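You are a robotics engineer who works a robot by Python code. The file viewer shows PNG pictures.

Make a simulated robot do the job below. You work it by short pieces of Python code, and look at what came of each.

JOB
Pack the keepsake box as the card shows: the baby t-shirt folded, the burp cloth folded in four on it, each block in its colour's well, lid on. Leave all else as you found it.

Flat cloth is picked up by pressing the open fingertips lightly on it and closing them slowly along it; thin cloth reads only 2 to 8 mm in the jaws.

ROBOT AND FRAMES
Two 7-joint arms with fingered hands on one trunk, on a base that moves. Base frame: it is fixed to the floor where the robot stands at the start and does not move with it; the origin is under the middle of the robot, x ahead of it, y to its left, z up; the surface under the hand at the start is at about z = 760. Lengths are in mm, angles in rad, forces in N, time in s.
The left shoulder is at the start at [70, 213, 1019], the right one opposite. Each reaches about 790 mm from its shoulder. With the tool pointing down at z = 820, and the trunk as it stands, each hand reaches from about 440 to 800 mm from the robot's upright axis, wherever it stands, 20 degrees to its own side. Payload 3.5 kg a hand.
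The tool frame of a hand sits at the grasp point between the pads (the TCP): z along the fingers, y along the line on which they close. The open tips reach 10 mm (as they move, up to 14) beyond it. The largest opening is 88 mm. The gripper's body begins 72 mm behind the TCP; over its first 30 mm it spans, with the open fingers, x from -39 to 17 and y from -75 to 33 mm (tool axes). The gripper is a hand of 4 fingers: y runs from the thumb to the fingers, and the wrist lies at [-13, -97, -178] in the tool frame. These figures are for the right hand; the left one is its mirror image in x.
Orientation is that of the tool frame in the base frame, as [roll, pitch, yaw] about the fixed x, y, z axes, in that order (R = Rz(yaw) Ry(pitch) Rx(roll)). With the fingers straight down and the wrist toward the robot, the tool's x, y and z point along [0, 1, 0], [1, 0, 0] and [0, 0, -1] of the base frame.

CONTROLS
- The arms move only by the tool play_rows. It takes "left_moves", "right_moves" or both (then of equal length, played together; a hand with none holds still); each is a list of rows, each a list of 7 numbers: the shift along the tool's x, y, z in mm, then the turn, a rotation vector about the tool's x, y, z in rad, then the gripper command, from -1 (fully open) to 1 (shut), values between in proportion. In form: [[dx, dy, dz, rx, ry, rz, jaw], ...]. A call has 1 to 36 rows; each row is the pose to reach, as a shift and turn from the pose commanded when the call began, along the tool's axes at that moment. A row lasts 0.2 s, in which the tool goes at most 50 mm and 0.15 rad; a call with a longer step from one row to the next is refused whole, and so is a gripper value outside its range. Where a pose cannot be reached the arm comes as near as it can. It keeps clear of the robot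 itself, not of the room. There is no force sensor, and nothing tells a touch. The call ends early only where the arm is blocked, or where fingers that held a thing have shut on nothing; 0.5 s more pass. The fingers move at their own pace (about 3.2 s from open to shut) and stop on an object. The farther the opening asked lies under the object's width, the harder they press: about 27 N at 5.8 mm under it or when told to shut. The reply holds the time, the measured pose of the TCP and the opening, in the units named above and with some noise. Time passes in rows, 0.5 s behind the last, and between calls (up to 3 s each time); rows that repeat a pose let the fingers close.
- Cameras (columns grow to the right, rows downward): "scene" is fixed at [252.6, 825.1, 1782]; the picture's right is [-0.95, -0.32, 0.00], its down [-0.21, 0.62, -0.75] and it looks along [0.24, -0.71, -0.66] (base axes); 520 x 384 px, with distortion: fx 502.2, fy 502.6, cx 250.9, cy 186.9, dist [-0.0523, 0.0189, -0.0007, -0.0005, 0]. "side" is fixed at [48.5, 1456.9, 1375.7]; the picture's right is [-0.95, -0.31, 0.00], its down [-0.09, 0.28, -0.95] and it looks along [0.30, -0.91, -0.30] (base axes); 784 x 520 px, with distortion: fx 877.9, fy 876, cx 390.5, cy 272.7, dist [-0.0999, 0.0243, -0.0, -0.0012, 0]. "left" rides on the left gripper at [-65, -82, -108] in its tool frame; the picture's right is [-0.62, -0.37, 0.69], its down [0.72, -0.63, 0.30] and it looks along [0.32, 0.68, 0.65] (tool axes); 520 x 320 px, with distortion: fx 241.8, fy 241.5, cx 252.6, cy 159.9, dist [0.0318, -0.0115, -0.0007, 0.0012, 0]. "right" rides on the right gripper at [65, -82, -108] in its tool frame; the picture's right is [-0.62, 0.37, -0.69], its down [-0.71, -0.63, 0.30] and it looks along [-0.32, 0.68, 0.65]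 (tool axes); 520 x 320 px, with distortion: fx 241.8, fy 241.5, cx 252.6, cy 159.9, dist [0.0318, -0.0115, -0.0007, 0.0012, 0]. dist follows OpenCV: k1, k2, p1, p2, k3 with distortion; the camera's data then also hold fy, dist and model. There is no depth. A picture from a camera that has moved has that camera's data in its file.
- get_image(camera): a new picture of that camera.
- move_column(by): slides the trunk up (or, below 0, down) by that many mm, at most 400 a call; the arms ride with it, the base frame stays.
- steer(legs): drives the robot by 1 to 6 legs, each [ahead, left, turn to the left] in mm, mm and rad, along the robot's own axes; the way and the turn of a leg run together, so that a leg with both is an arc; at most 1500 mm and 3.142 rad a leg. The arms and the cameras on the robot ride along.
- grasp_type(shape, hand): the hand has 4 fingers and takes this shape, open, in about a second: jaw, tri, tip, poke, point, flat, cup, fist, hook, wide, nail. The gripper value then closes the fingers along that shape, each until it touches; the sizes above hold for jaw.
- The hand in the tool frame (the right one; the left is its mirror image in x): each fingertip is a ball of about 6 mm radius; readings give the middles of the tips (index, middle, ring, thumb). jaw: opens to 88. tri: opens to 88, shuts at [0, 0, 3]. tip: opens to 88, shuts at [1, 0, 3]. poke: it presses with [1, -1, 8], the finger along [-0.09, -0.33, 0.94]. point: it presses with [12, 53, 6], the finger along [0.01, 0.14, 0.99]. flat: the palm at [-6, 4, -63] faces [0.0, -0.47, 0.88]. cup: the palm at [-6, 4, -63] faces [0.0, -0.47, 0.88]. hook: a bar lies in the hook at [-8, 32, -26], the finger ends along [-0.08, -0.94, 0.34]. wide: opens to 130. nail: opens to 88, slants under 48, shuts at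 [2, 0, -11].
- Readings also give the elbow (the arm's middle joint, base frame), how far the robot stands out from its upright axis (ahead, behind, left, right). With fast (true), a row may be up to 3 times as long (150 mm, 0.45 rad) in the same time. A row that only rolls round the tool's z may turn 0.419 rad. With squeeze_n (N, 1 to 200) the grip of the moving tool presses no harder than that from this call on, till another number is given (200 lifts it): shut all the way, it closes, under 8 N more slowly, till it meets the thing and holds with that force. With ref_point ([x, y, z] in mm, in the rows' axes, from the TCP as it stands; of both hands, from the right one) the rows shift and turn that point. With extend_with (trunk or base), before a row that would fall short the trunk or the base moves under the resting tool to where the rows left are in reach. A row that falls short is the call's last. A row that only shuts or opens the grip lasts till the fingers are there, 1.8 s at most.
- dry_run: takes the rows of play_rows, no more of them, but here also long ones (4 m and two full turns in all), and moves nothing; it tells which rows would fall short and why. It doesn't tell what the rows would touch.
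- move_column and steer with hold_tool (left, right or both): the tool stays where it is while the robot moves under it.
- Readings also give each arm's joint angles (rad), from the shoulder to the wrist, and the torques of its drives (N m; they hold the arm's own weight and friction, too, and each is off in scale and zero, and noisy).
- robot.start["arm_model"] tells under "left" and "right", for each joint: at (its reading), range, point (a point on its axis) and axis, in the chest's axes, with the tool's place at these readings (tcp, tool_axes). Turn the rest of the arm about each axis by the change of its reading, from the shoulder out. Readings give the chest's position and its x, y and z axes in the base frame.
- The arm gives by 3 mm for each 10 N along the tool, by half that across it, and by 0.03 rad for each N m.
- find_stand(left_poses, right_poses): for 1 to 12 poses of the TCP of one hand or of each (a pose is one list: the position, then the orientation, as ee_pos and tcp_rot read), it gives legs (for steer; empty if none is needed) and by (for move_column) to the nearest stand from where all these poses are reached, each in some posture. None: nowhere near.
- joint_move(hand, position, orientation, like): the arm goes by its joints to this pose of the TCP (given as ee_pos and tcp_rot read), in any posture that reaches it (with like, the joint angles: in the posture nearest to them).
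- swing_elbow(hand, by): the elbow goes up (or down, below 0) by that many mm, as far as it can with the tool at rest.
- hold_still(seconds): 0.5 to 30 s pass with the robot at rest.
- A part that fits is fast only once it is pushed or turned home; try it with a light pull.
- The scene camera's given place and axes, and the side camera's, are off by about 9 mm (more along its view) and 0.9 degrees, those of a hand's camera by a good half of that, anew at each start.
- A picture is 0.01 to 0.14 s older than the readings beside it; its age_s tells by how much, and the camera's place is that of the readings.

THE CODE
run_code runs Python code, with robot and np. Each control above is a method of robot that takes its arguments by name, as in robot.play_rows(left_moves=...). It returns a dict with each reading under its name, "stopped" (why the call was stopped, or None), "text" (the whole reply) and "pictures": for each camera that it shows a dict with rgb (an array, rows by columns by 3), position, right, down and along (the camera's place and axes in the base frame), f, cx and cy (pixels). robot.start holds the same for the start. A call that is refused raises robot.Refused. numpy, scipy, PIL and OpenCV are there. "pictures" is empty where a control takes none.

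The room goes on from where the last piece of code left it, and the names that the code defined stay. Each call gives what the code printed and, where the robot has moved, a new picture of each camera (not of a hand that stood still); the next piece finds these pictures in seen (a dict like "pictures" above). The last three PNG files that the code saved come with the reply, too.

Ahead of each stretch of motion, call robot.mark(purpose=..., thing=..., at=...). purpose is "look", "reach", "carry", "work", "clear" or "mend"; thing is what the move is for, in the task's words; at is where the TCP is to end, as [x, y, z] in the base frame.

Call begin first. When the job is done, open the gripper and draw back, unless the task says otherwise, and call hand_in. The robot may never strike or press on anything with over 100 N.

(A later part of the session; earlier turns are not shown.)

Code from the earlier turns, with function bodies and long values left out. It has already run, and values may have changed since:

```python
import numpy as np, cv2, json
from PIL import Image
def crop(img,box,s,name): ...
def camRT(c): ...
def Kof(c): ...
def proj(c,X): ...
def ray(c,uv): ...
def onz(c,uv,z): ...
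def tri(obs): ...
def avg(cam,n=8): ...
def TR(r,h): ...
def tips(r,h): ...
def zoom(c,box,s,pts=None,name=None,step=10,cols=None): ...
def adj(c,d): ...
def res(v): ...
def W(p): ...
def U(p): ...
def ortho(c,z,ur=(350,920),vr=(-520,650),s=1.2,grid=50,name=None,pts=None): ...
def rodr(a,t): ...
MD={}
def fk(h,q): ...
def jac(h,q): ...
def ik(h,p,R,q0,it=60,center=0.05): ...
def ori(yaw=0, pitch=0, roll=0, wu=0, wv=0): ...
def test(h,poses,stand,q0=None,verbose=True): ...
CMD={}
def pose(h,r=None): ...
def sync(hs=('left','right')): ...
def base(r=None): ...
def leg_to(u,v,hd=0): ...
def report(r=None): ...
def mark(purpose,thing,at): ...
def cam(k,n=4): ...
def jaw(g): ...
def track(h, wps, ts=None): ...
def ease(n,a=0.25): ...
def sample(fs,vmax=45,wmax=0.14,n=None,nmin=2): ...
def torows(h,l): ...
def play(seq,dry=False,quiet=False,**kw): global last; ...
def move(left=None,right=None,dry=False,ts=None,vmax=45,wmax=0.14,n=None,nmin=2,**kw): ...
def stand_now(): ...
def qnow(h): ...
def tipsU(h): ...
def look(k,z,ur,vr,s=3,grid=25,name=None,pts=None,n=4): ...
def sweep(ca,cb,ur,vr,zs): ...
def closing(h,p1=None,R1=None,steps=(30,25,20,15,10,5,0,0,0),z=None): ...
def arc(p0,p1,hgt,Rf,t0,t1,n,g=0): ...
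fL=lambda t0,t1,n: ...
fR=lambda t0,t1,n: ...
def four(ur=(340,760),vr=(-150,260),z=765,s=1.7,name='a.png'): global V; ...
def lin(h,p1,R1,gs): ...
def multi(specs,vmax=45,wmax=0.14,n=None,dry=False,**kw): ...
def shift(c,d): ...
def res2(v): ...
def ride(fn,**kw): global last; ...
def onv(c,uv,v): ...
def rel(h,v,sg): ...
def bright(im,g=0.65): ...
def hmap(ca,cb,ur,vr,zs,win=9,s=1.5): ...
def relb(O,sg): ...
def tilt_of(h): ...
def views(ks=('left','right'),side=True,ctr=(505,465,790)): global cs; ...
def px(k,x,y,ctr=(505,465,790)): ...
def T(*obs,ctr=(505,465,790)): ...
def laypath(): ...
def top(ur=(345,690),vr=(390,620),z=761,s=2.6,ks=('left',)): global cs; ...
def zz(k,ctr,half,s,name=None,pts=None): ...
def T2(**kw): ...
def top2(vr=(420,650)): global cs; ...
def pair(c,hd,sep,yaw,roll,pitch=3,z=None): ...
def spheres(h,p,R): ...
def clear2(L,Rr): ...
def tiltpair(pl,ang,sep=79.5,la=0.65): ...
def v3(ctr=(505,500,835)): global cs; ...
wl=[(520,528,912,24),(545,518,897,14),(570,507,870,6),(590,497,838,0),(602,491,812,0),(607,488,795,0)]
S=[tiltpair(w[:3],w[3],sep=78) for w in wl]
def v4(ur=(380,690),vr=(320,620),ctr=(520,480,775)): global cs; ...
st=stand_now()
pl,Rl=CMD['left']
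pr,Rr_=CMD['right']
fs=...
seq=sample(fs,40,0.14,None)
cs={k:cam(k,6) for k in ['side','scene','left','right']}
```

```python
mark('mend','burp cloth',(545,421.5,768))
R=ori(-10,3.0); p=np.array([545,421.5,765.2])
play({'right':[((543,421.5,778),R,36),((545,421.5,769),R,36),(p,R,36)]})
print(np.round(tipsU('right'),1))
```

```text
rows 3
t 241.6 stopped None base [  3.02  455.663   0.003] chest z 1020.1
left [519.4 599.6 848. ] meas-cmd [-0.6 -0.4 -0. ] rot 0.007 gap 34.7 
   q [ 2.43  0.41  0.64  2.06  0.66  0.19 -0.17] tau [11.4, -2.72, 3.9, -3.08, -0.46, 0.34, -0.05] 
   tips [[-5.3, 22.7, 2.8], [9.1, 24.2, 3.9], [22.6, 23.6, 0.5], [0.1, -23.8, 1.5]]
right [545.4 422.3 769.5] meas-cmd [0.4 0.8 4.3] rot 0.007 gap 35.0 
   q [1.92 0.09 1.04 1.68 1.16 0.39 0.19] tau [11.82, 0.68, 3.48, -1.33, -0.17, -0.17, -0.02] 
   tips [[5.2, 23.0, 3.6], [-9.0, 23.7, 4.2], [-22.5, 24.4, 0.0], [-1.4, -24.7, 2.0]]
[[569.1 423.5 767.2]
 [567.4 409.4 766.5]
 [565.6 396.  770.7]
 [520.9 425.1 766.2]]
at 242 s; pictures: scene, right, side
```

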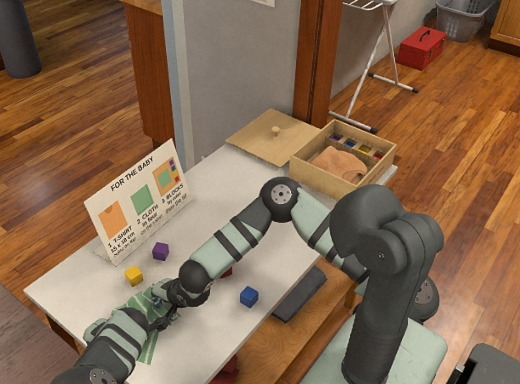

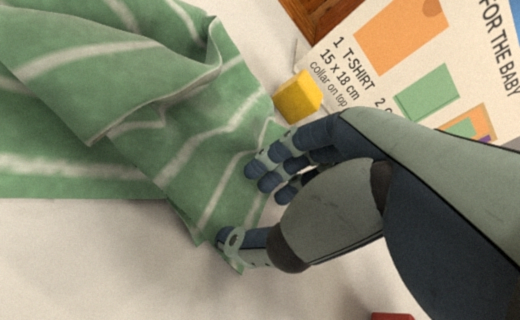

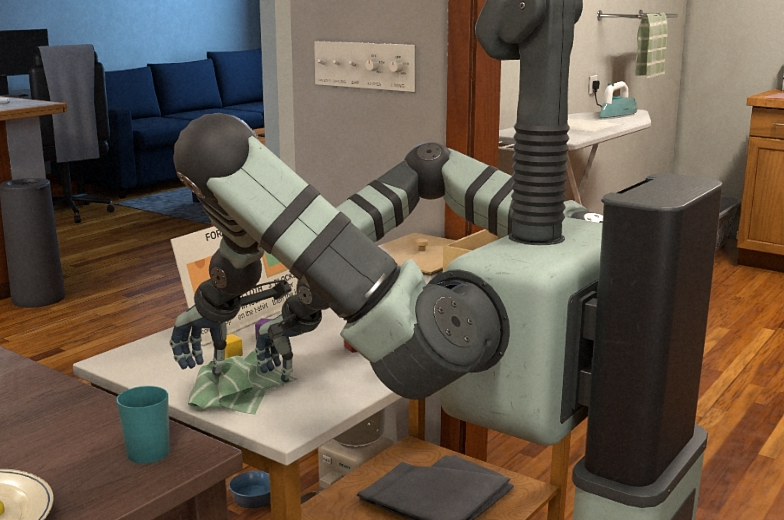

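```python
cs={k:cam(k,6) for k in ['side','left','right']}
zoom(cs['right'],(170,140,320,290),6,name='a.png',step=10)
ortho(cs['right'],759,(490,600),(380,490),7,10,name='c.png',pts=[t[:2] for t in tipsU('right')]); zz('side',(540,425,770),(40,25),12,'b.png');
```

```text
at 242 s; pictures: a.png, c.png, b.png
```

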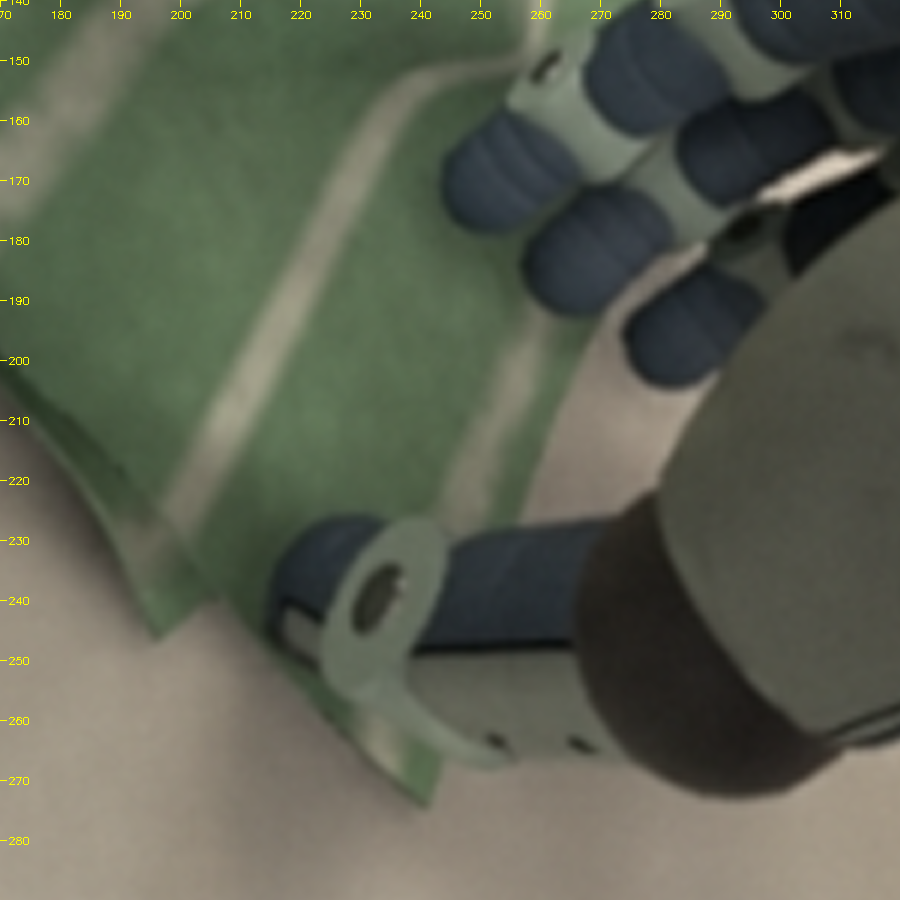

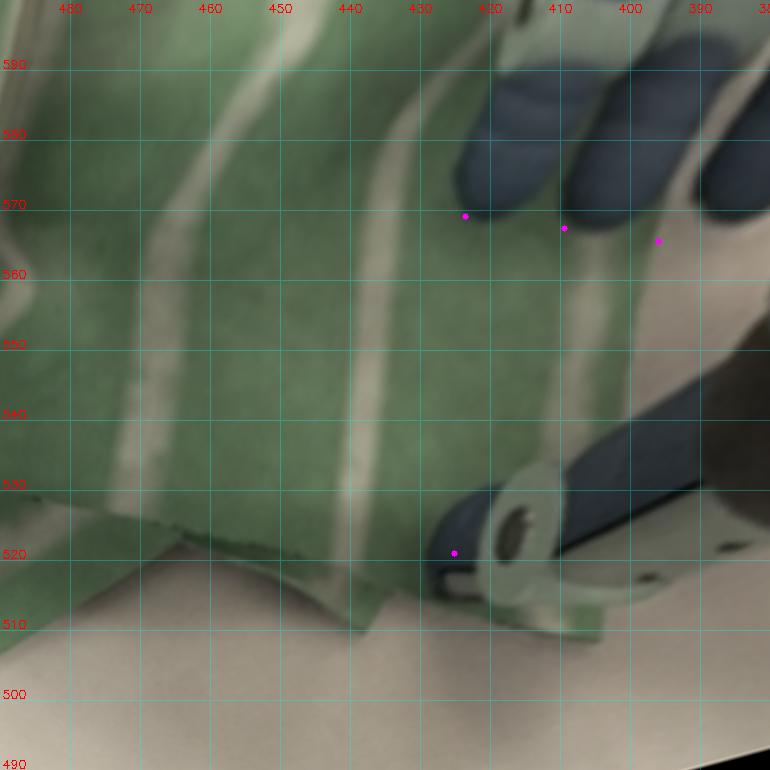

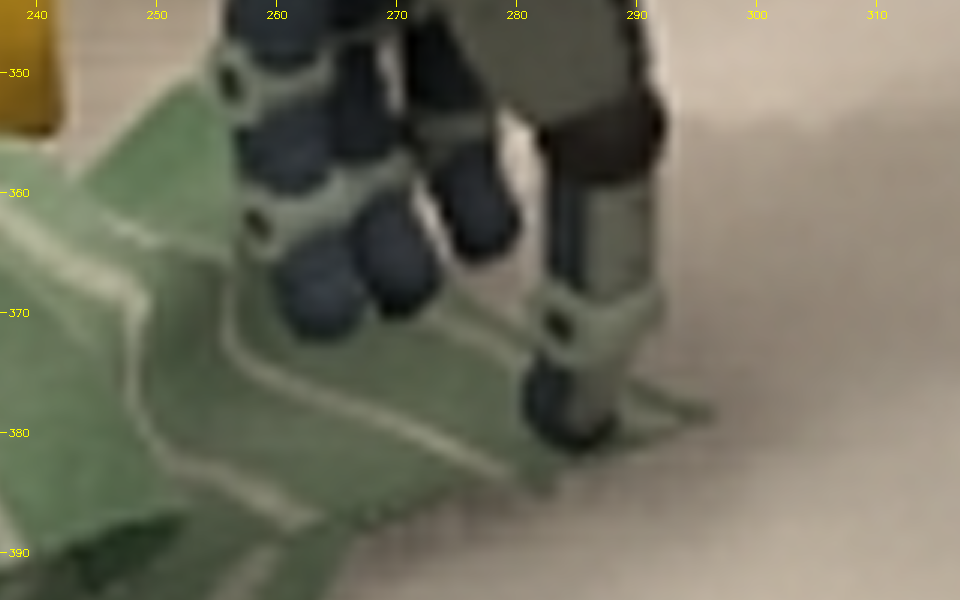

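```python
R=ori(-10,1.8); p=np.array([545,421.5,765.6])
seq=[(p,R,g) for g in (36,31,26,21,16,11,5,0,0)]+[(p+[0,0,5],R,0),(p+[-2,-2,14],R,0),(p+[-5,-5,28],R,0)]
play({'right':seq},squeeze_n=16)
cs={k:cam(k,6) for k in ['side','left','right']}
zoom(cs['right'],(120,100,340,320),4,name='a.png',step=10); zz('side',(520,480,775),(110,60),5,'b.png');
```

```text
rows 12
t 244.8 stopped None base [  3.02  455.663   0.003] chest z 1019.9
left [519.9 599.6 847.8] meas-cmd [-0.1 -0.4 -0.2] rot 0.006 gap 34.7 
   q [ 2.44  0.41  0.64  2.07  0.66  0.19 -0.17] tau [11.35, -1.96, 3.96, -3.17, -0.36, 0.44, -0.02] 
   tips [[-5.3, 22.7, 2.8], [9.1, 24.2, 3.9], [22.6, 23.6, 0.5], [0.1, -23.8, 1.5]]
right [539.3 416.7 793.4] meas-cmd [-0.7  0.2 -0.2] rot 0.006 gap 2.3 
   q [1.99 0.12 1.08 1.73 1.2  0.33 0.2 ] tau [15.05, 1.61, 5.27, -2.33, 0.14, 0.48, 0.06] 
   tips [[2.9, 7.4, 3.2], [-9.3, 5.2, 1.3], [-23.0, 0.3, -0.1], [-1.5, -3.3, 0.9]]
at 245 s; pictures: scene, right, side, a.png, b.png
```

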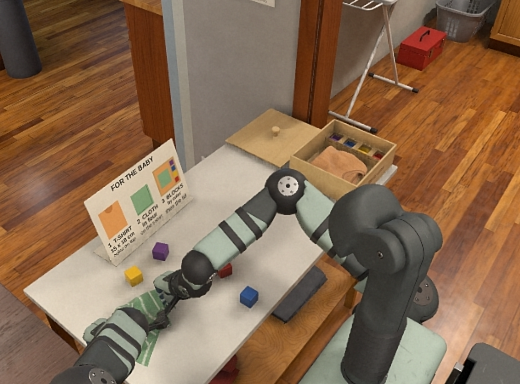

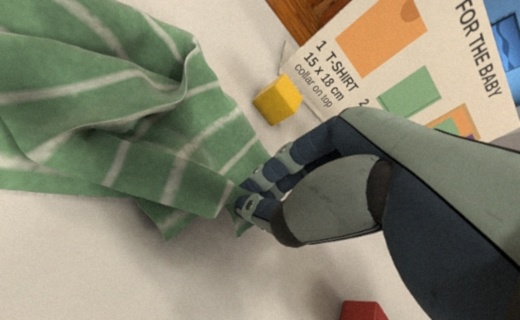

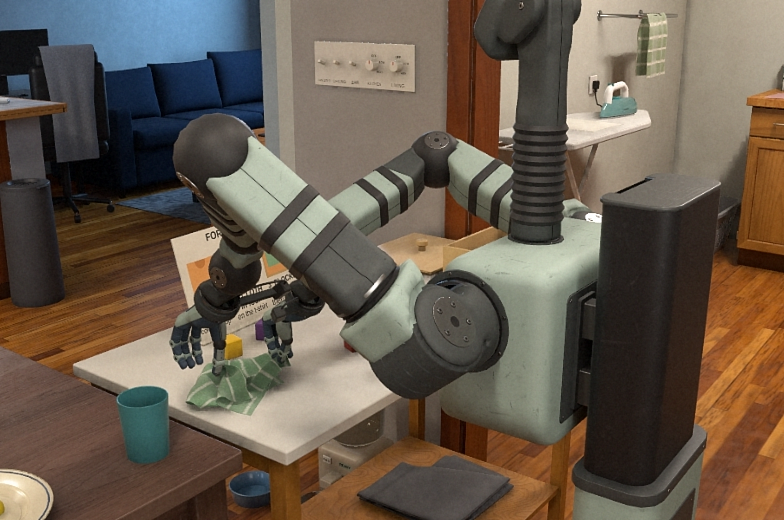

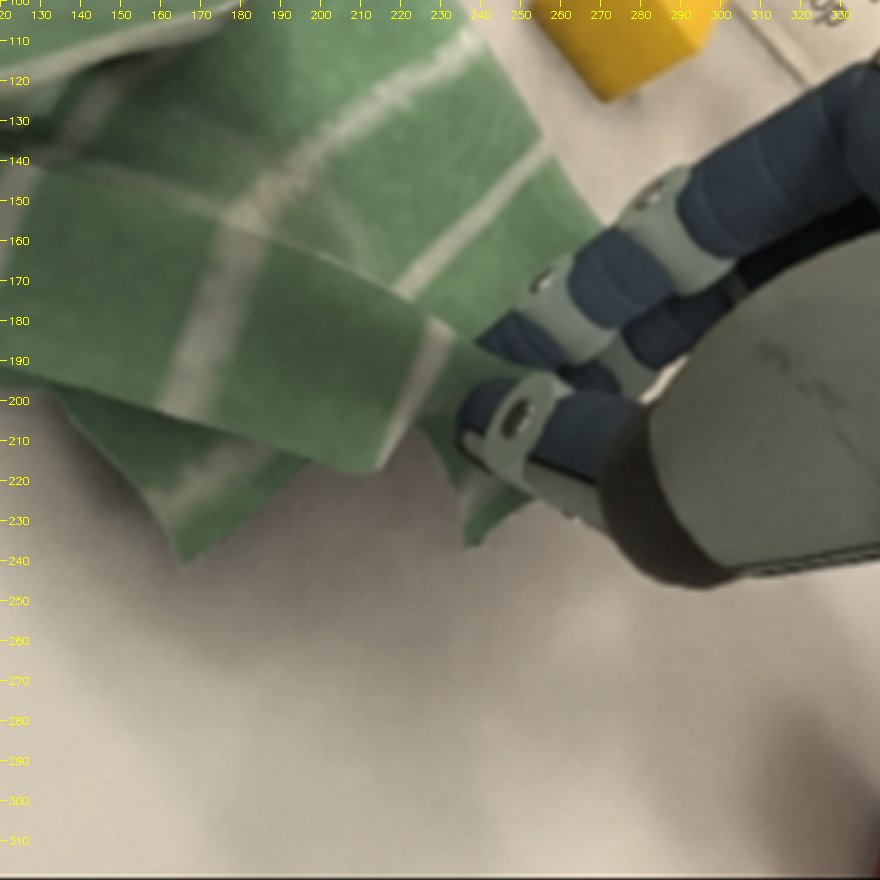

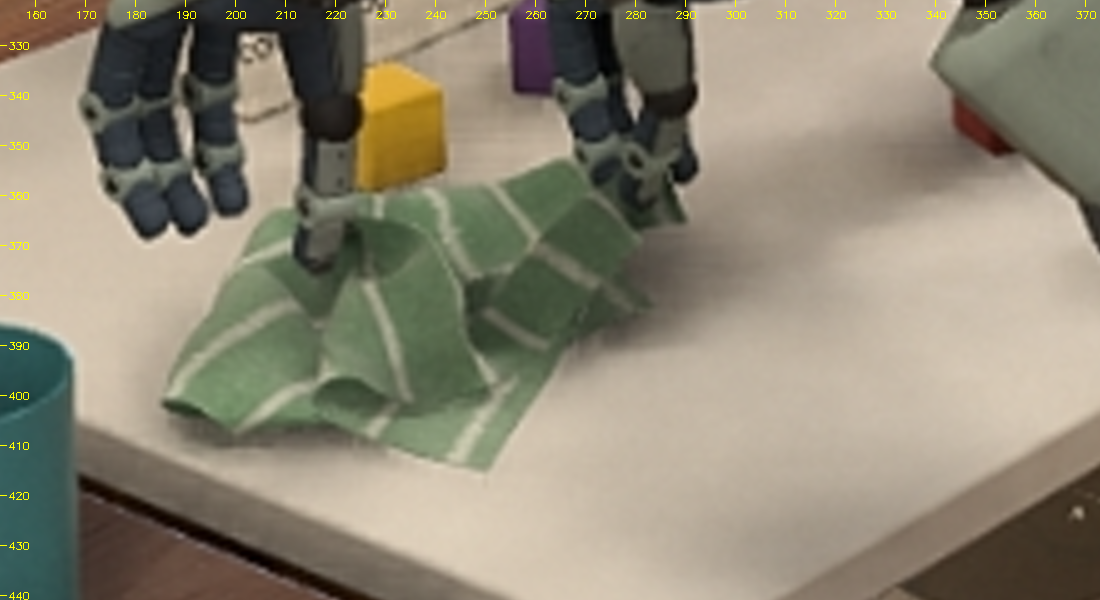

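```python
mark('mend','burp cloth',(497,552,800))
fs={'left':track('left',[((505,575,828),ori(6,1.3),36),((495,556,803),ori(18,1.3),36)],[0.5,1]),
    'right':track('right',[((555,412,830),ori(5,1.5,3),0),((585,415,852),ori(20,1.5,6),0)],[0.5,1])}
seq=sample(fs,30,0.12,None)
print(len(seq['left']),clear2(seq['left'],seq['right']))
for h in seq: print(test(h,[(p,R) for p,R,g in seq[h]],stand_now(),qnow(h),verbose=False))
play(seq)
cs={k:cam(k,6) for k in ['side','scene','left','right']}
Image.fromarray(np.vstack([cv2.resize(cs[k]['rgb'],None,fx=1.8,fy=1.8,interpolation=cv2.INTER_CUBIC) for k in ('left','right')])).save('a.png')
zz('side',(520,480,795),(110,70),5,'b.png')
ortho(cs['left'],757,(440,590),(460,610),6,10,name='c.png',pts=[t[:2] for t in tipsU('left')]);
```

```text
6 [32, 18, 14, 20, 35, 42]
0.46983405032283265
0.4753421856736113
rows 6
t 247.3 stopped None base [  3.02  455.663   0.003] chest z 1020.2
left [494.4 556.2 802.5] meas-cmd [-0.6  0.2 -0.5] rot 0.002 gap 34.7 
   q [2.3  0.06 0.76 2.04 0.98 0.21 0.56] tau [12.57, 0.96, 2.77, -2.59, 0.24, 0.29, -0.07] 
   tips [[-5.3, 22.7, 2.8], [9.1, 24.2, 3.9], [22.6, 23.6, 0.5], [0.1, -23.8, 1.5]]
right [584.7 415.2 850.9] meas-cmd [-0.3  0.2 -1.1] rot 0.005 gap 1.2 
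   q [ 2.04  0.4   1.08  1.63  0.75  0.07 -0.6 ] tau [16.5, -0.04, 6.55, -1.97, -0.62, 0.39, 0.12] 
   tips [[0.6, 5.5, 3.4], [-10.1, 4.0, 1.7], [-22.9, 0.8, -0.4], [-1.5, -3.3, 0.9]]
at 247 s; pictures: scene, right, left, side, a.png, b.png, c.png
```

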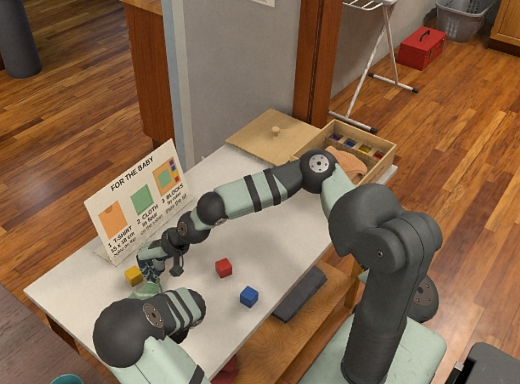

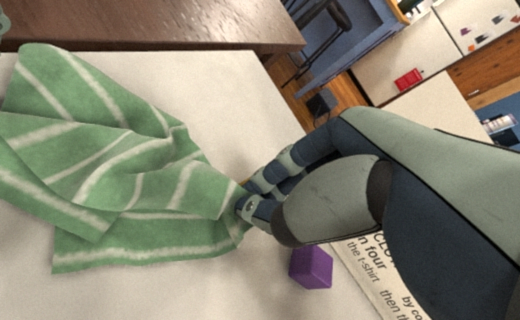

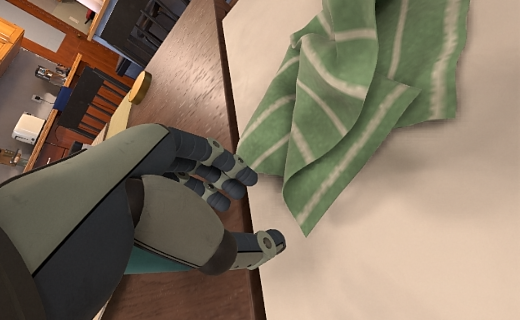

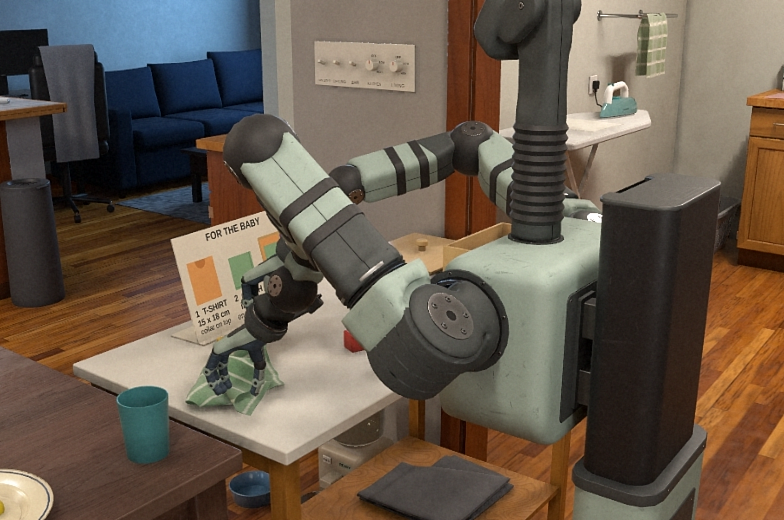

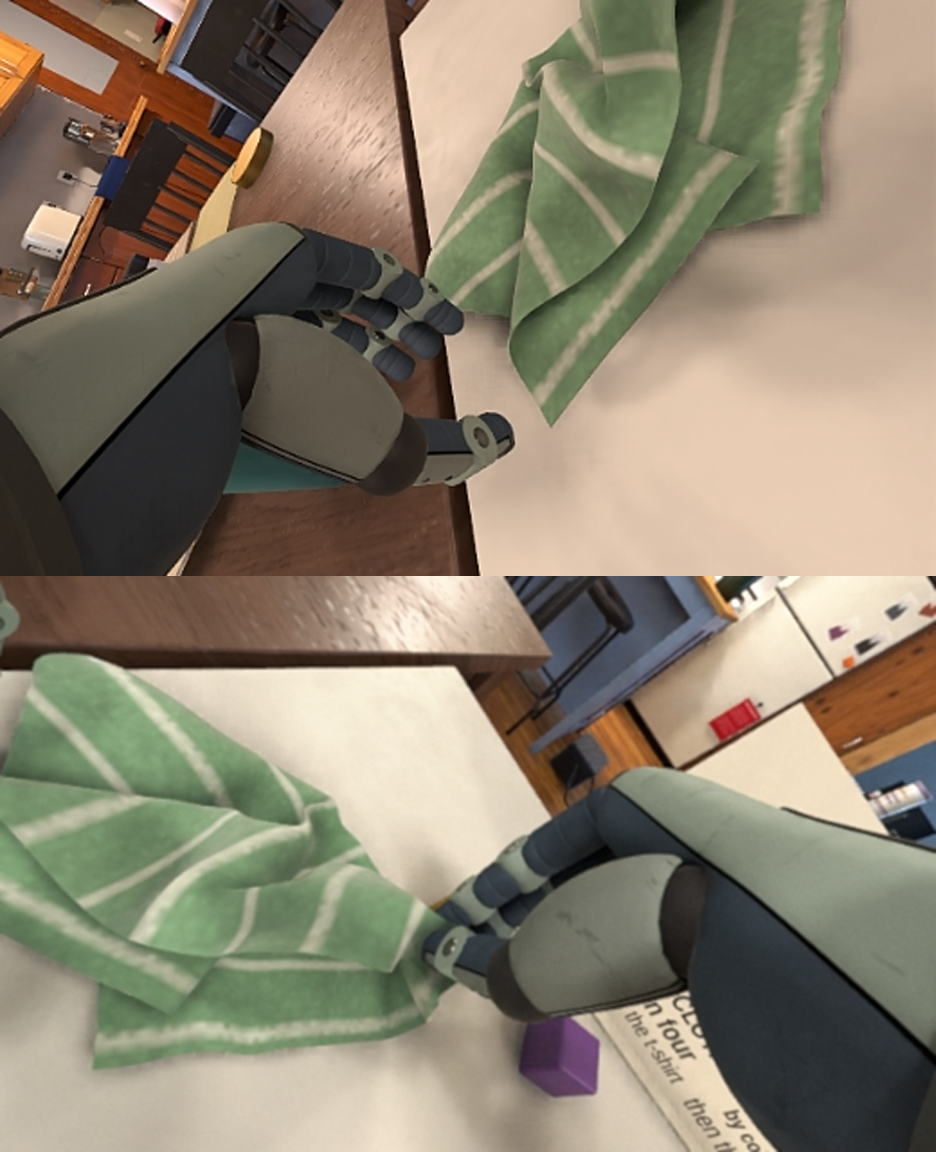

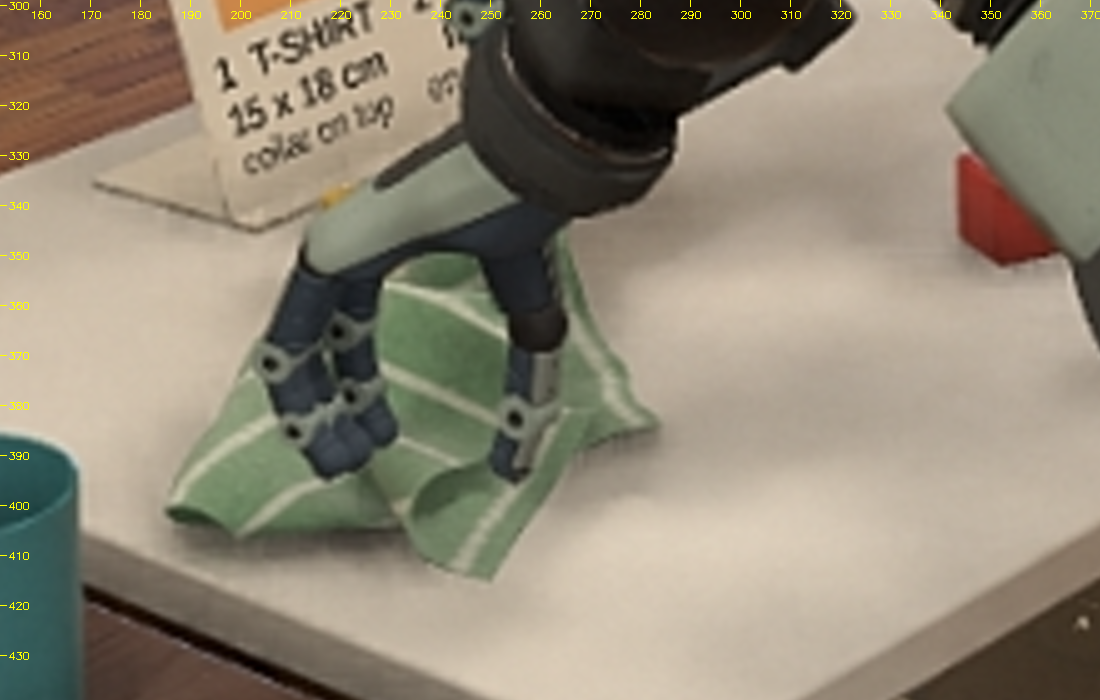

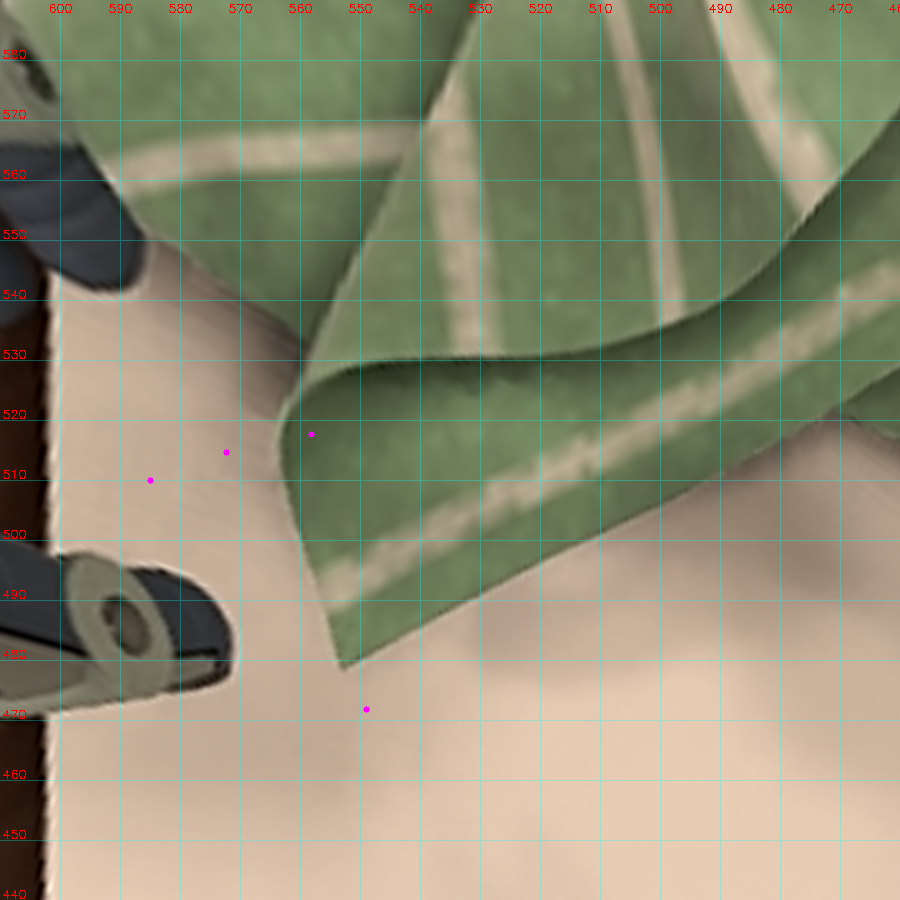

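```python
mark('mend','burp cloth',(612,520,890))
fs={'left':track('left',[((492,553,803),ori(18,1.3),36)],None),
    'right':track('right',[((602,460,880),ori(24,1.5,6),0),((612,520,892),ori(28,1.5,6),0)],[0.5,1])}
seq=sample(fs,30,0.12,None)
print(len(seq['left']),clear2(seq['left'],seq['right']))
for h in seq: print(test(h,[(p,R) for p,R,g in seq[h]],stand_now(),qnow(h),verbose=False))
play({'right':seq['right']})
cs={k:cam(k,6) for k in ['side','scene','left','right']}
Image.fromarray(np.vstack([cv2.resize(cs[k]['rgb'],None,fx=1.8,fy=1.8,interpolation=cv2.INTER_CUBIC) for k in ('left','right')])).save('a.png')
zz('side',(520,520,815),(110,80),5,'b.png')
ortho(cs['left'],757,(440,590),(460,610),6,10,name='c.png',pts=[t[:2] for t in tipsU('left')]);
```

```text
6 [47, 58, 58, 54, 52, 52]
0.459421173533307
0.4248703930742411
rows 6
t 249.7 stopped None base [  3.02  455.663   0.003] chest z 1020.4
left [494.7 556.8 802.9] meas-cmd [-0.3  0.8 -0.1] rot 0.002 gap 34.7 
   q [2.3  0.06 0.76 2.04 0.98 0.21 0.56] tau [12.37, 0.91, 2.99, -2.24, 0.31, 0.37, -0.07] 
   tips [[-5.3, 22.7, 2.8], [9.1, 24.2, 3.9], [22.6, 23.6, 0.5], [0.1, -23.8, 1.5]]
right [611.4 519.4 892.5] meas-cmd [-0.6 -0.6  0.5] rot 0.003 gap 1.2 
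   q [ 2.03  0.07  1.14  1.22  0.76 -0.16 -0.69] tau [16.32, 1.08, 5.13, -2.99, -0.88, 0.25, 0.0] 
   tips [[2.6, 5.3, 2.8], [-10.1, 4.0, 1.7], [-22.9, 0.8, -0.4], [-1.5, -3.3, 0.9]]
at 250 s; pictures: scene, right, side, a.png, b.png, c.png
```

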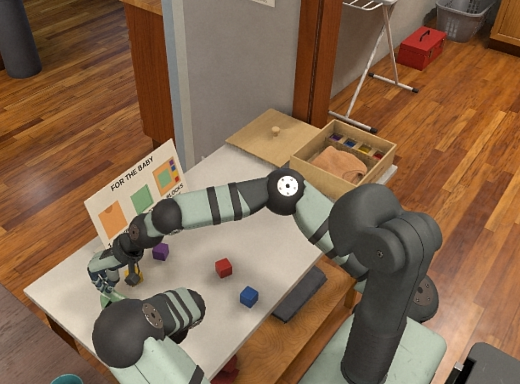

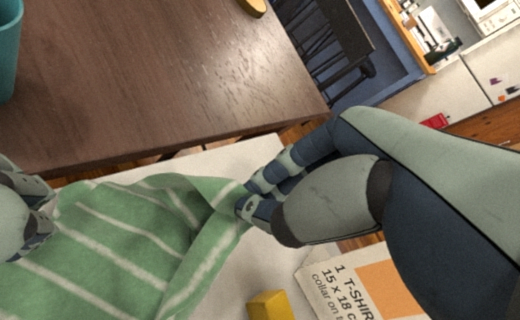

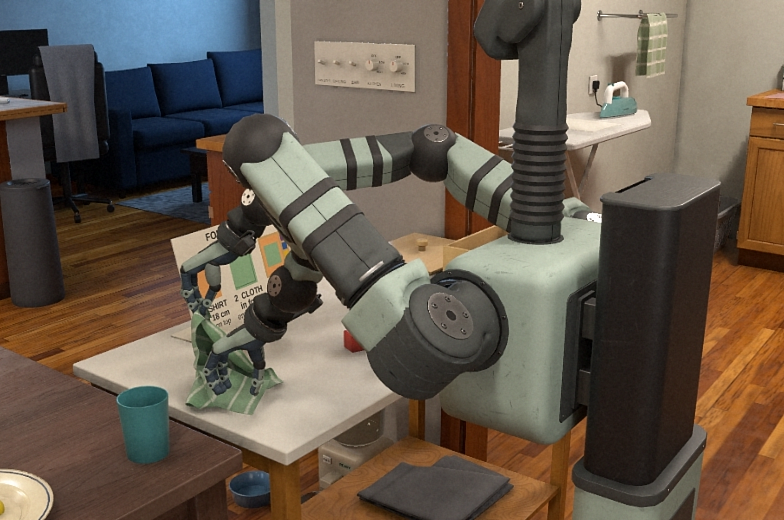

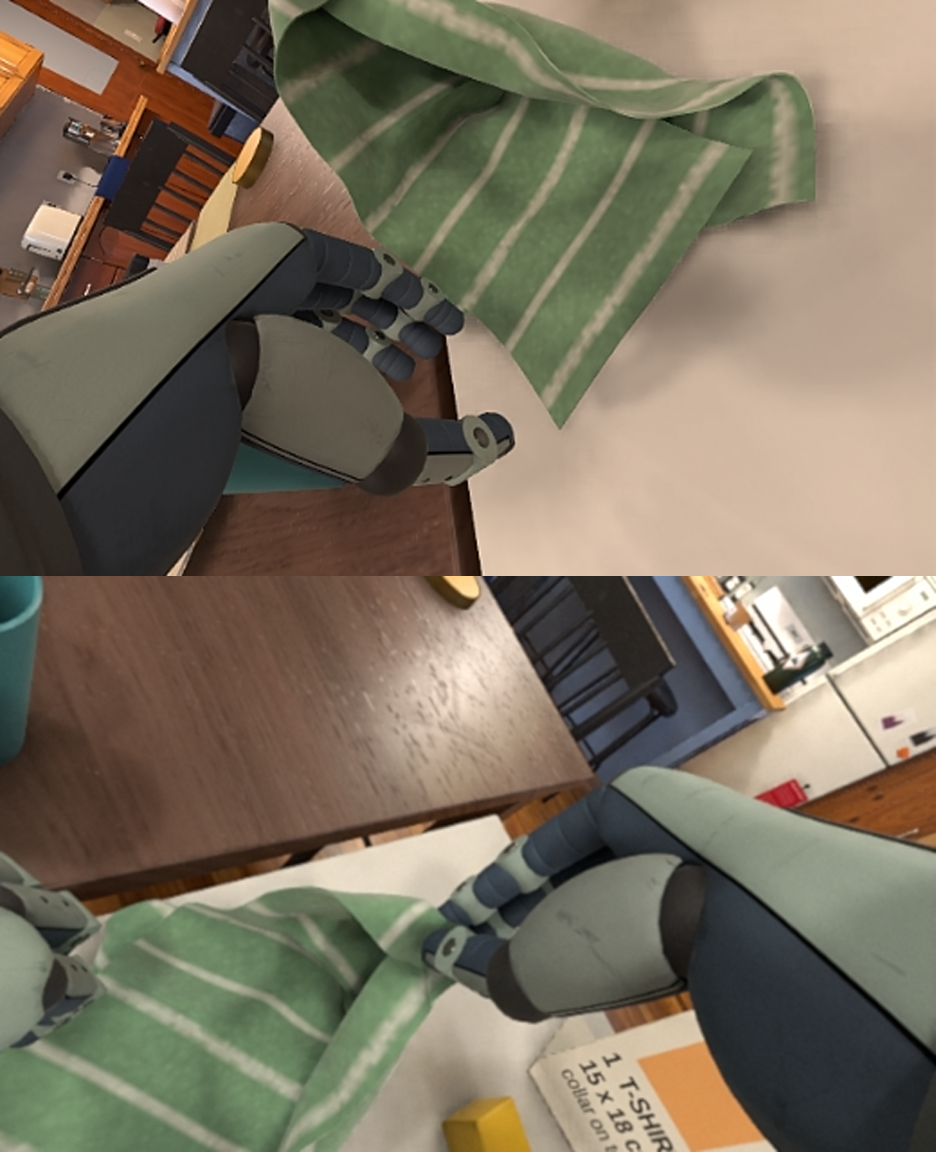

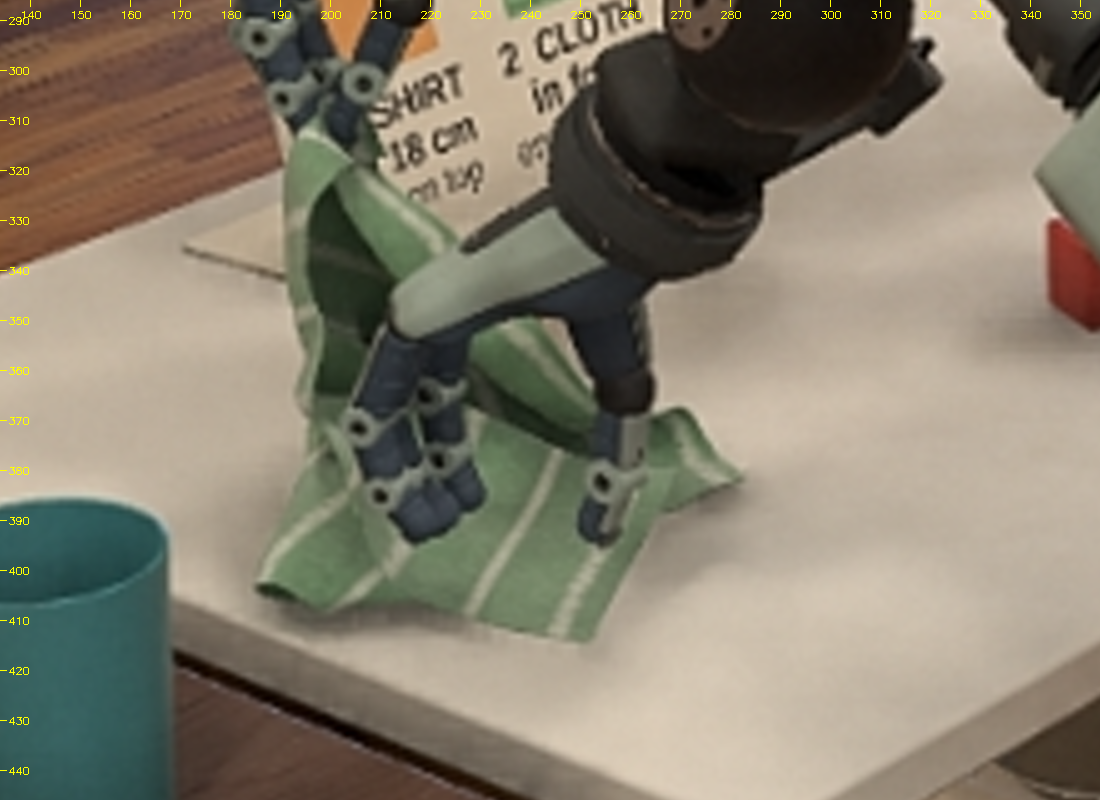

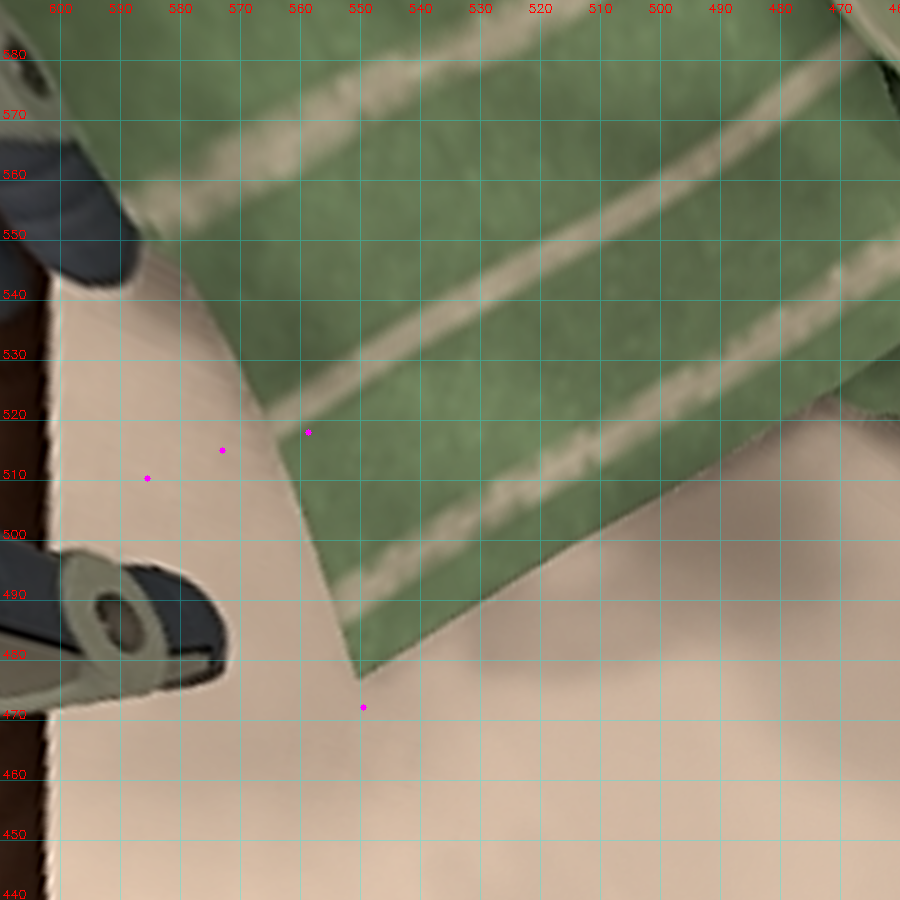

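```python
mark('mend','burp cloth',(516,547,765))
R=ori(21,3.5); p=np.array([516,547,762.0])
play({'left':[((506,551,790),ori(20,2.5),36),((514,547.5,775),R,36),((516,547,766),R,36),(p,R,36)]})
print(np.round(tipsU('left'),1))
cs={k:cam(k,6) for k in ['side','left']}
zoom(cs['left'],(190,130,350,290),6,name='a.png',step=10)
ortho(cs['left'],757,(460,580),(490,600),7,10,name='c.png',pts=[t[:2] for t in tipsU('left')]); zz('side',(516,547,770),(40,25),12,'b.png');
```

```text
rows 4
t 250.9 stopped None base [  3.02  455.663   0.003] chest z 1020.6
left [515.9 546.9 768. ] meas-cmd [-0.1 -0.1  6. ] rot 0.009 gap 35.6 
   q [ 2.17 -0.03  0.71  1.9   0.99  0.25  0.61] tau [8.05, 0.46, 1.36, -0.78, -0.44, -0.42, -0.17] 
   tips [[-5.3, 22.7, 2.8], [9.1, 24.2, 3.9], [22.6, 23.6, 0.5], [1.2, -25.3, 1.6]]
right [610.9 519.  892.6] meas-cmd [-1.1 -1.   0.6] rot 0.005 gap 1.2 
   q [ 2.03  0.07  1.14  1.21  0.76 -0.17 -0.7 ] tau [16.6, 0.92, 5.41, -3.43, -0.85, 0.21, 0.02] 
   tips [[2.6, 5.3, 2.8], [-10.1, 4.0, 1.7], [-22.9, 0.8, -0.4], [-1.5, -3.3, 0.9]]
[[539.1 550.2 766.4]
 [535.4 564.2 765.4]
 [529.8 576.5 768.7]
 [492.  539.  765. ]]
at 251 s; pictures: scene, left, side, a.png, c.png, b.png
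```

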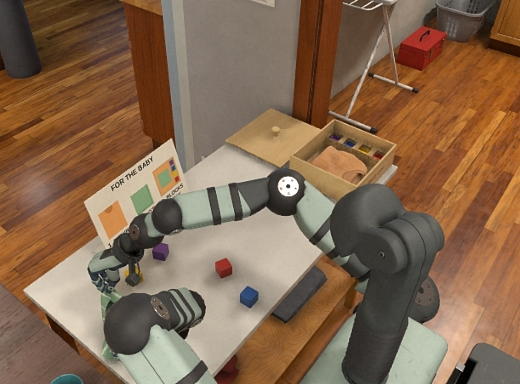

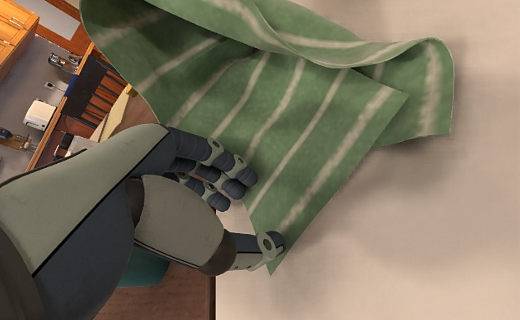

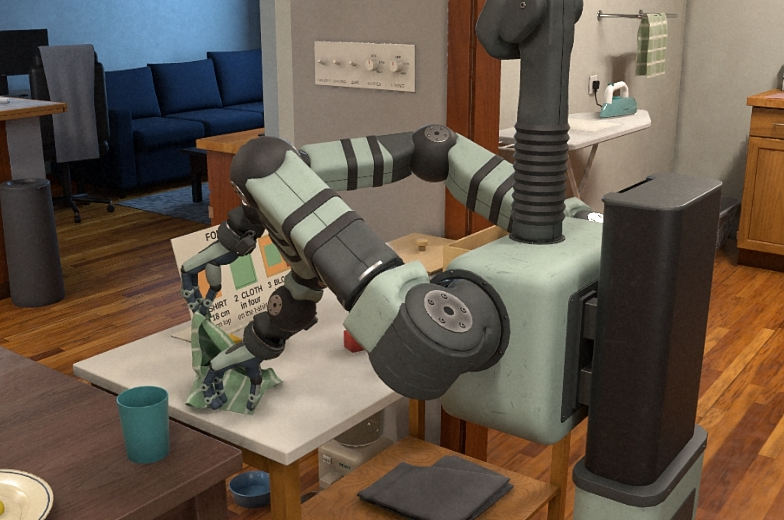

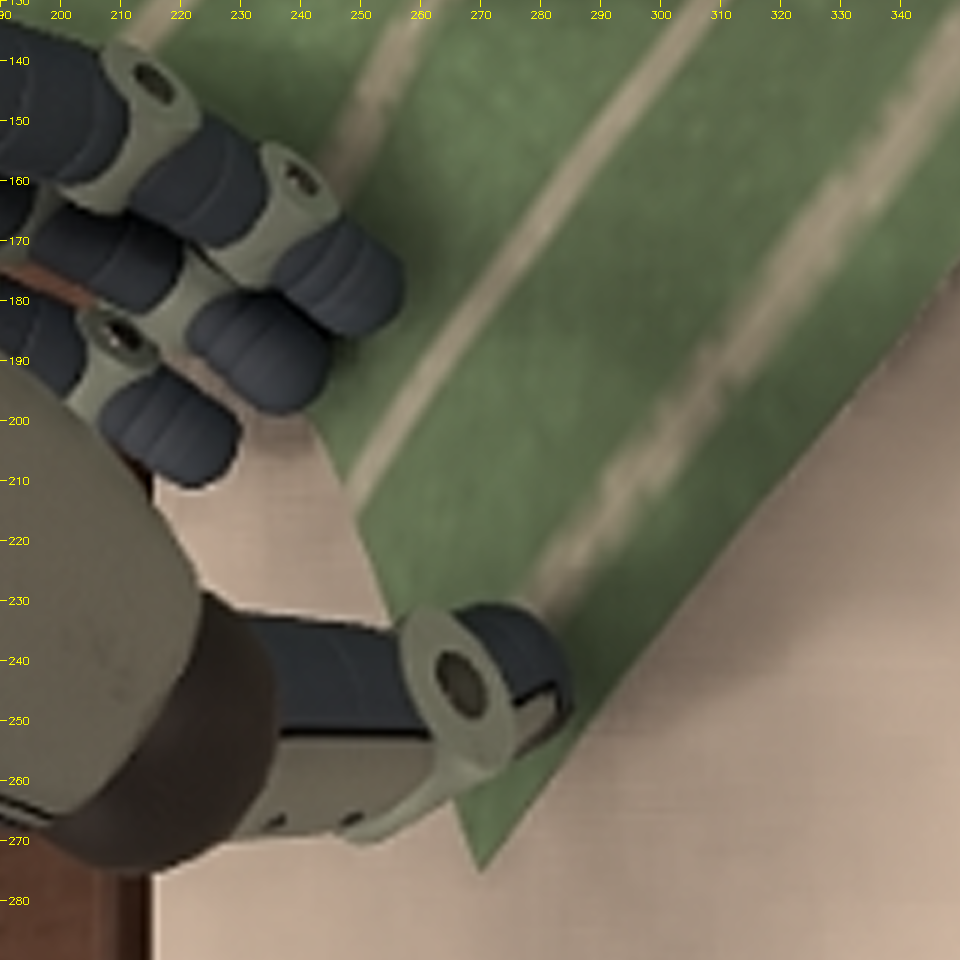

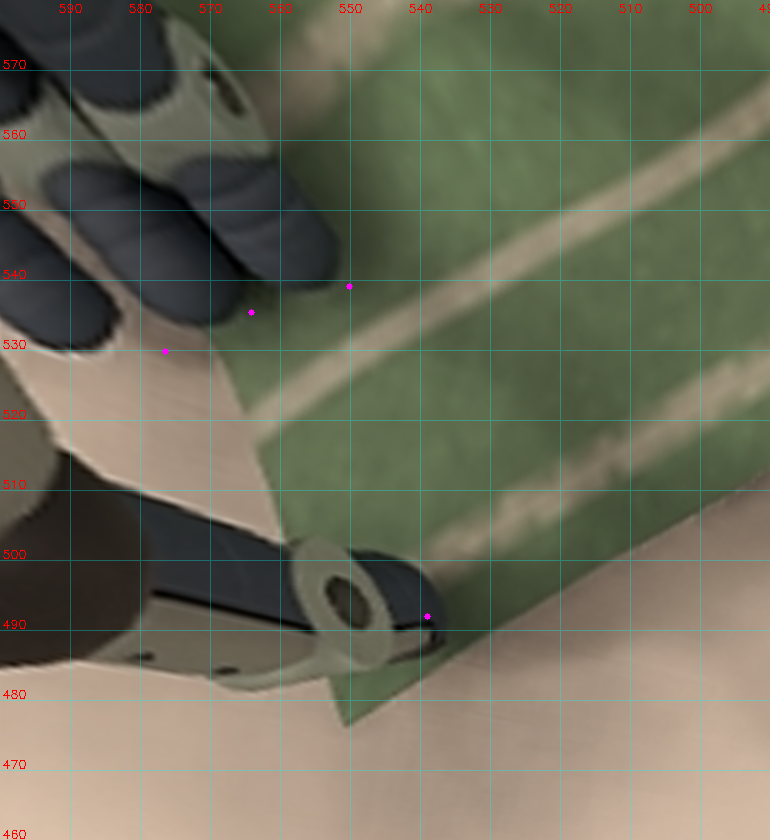

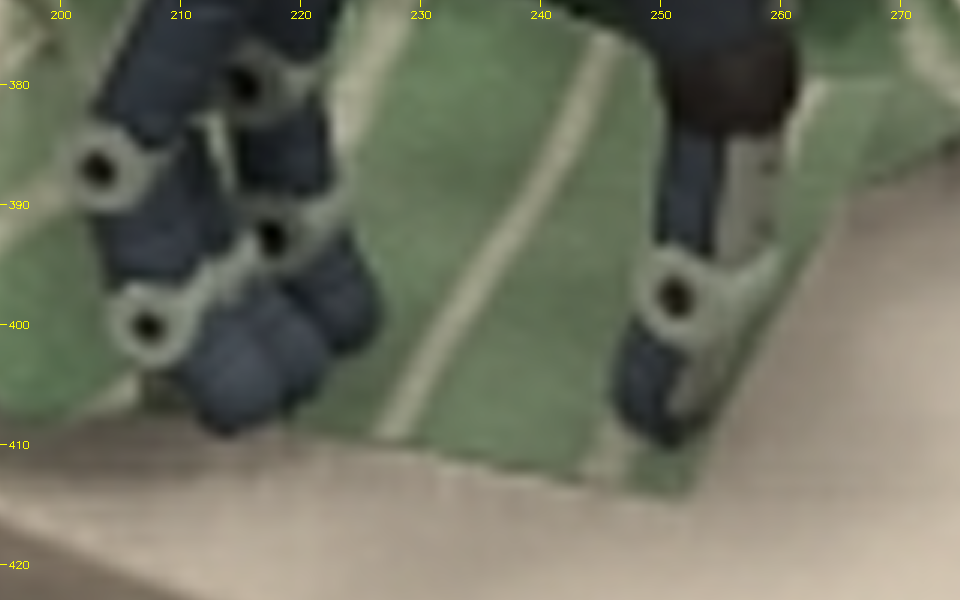

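```python
R=ori(21,2.3); p=np.array([516,547,764.3])
seq=[(p,R,g) for g in (36,31,26,21,16,11,5,0,0)]+[(p+[0,0,6],R,0),(p+[0,0,16],R,0),(p+[0,0,30],R,0)]
play({'left':seq},squeeze_n=16)
cs={k:cam(k,6) for k in ['side','left','right']}
zoom(cs['left'],(160,100,380,320),4,name='a.png',step=10); zz('side',(520,520,815),(110,80),5,'b.png');
```

```text
rows 12
t 255.4 stopped None base [  3.114 455.695   0.003] chest z 1020.4
left [516.  547.7 794. ] meas-cmd [-0.   0.7 -0.3] rot 0.004 gap 4.6 
   q [ 2.25 -0.    0.74  1.92  0.99  0.18  0.59] tau [12.62, 0.55, 2.99, -2.52, 0.38, 0.38, 0.06] 
   tips [[-5.8, 10.0, 2.9], [7.8, 5.9, 2.1], [22.4, 5.0, 0.2], [-1.3, 0.2, 0.4]]
right [612.2 519.1 892.2] meas-cmd [ 0.2 -0.9  0.2] rot 0.003 gap 1.2 
   q [ 2.03  0.07  1.14  1.22  0.76 -0.17 -0.7 ] tau [16.92, 1.53, 5.6, -2.74, -0.78, 0.35, 0.06] 
   tips [[2.6, 5.3, 2.8], [-10.1, 4.0, 1.7], [-22.9, 0.8, -0.4], [-1.5, -3.3, 0.9]]
at 256 s; pictures: scene, left, side, a.png, b.png
```

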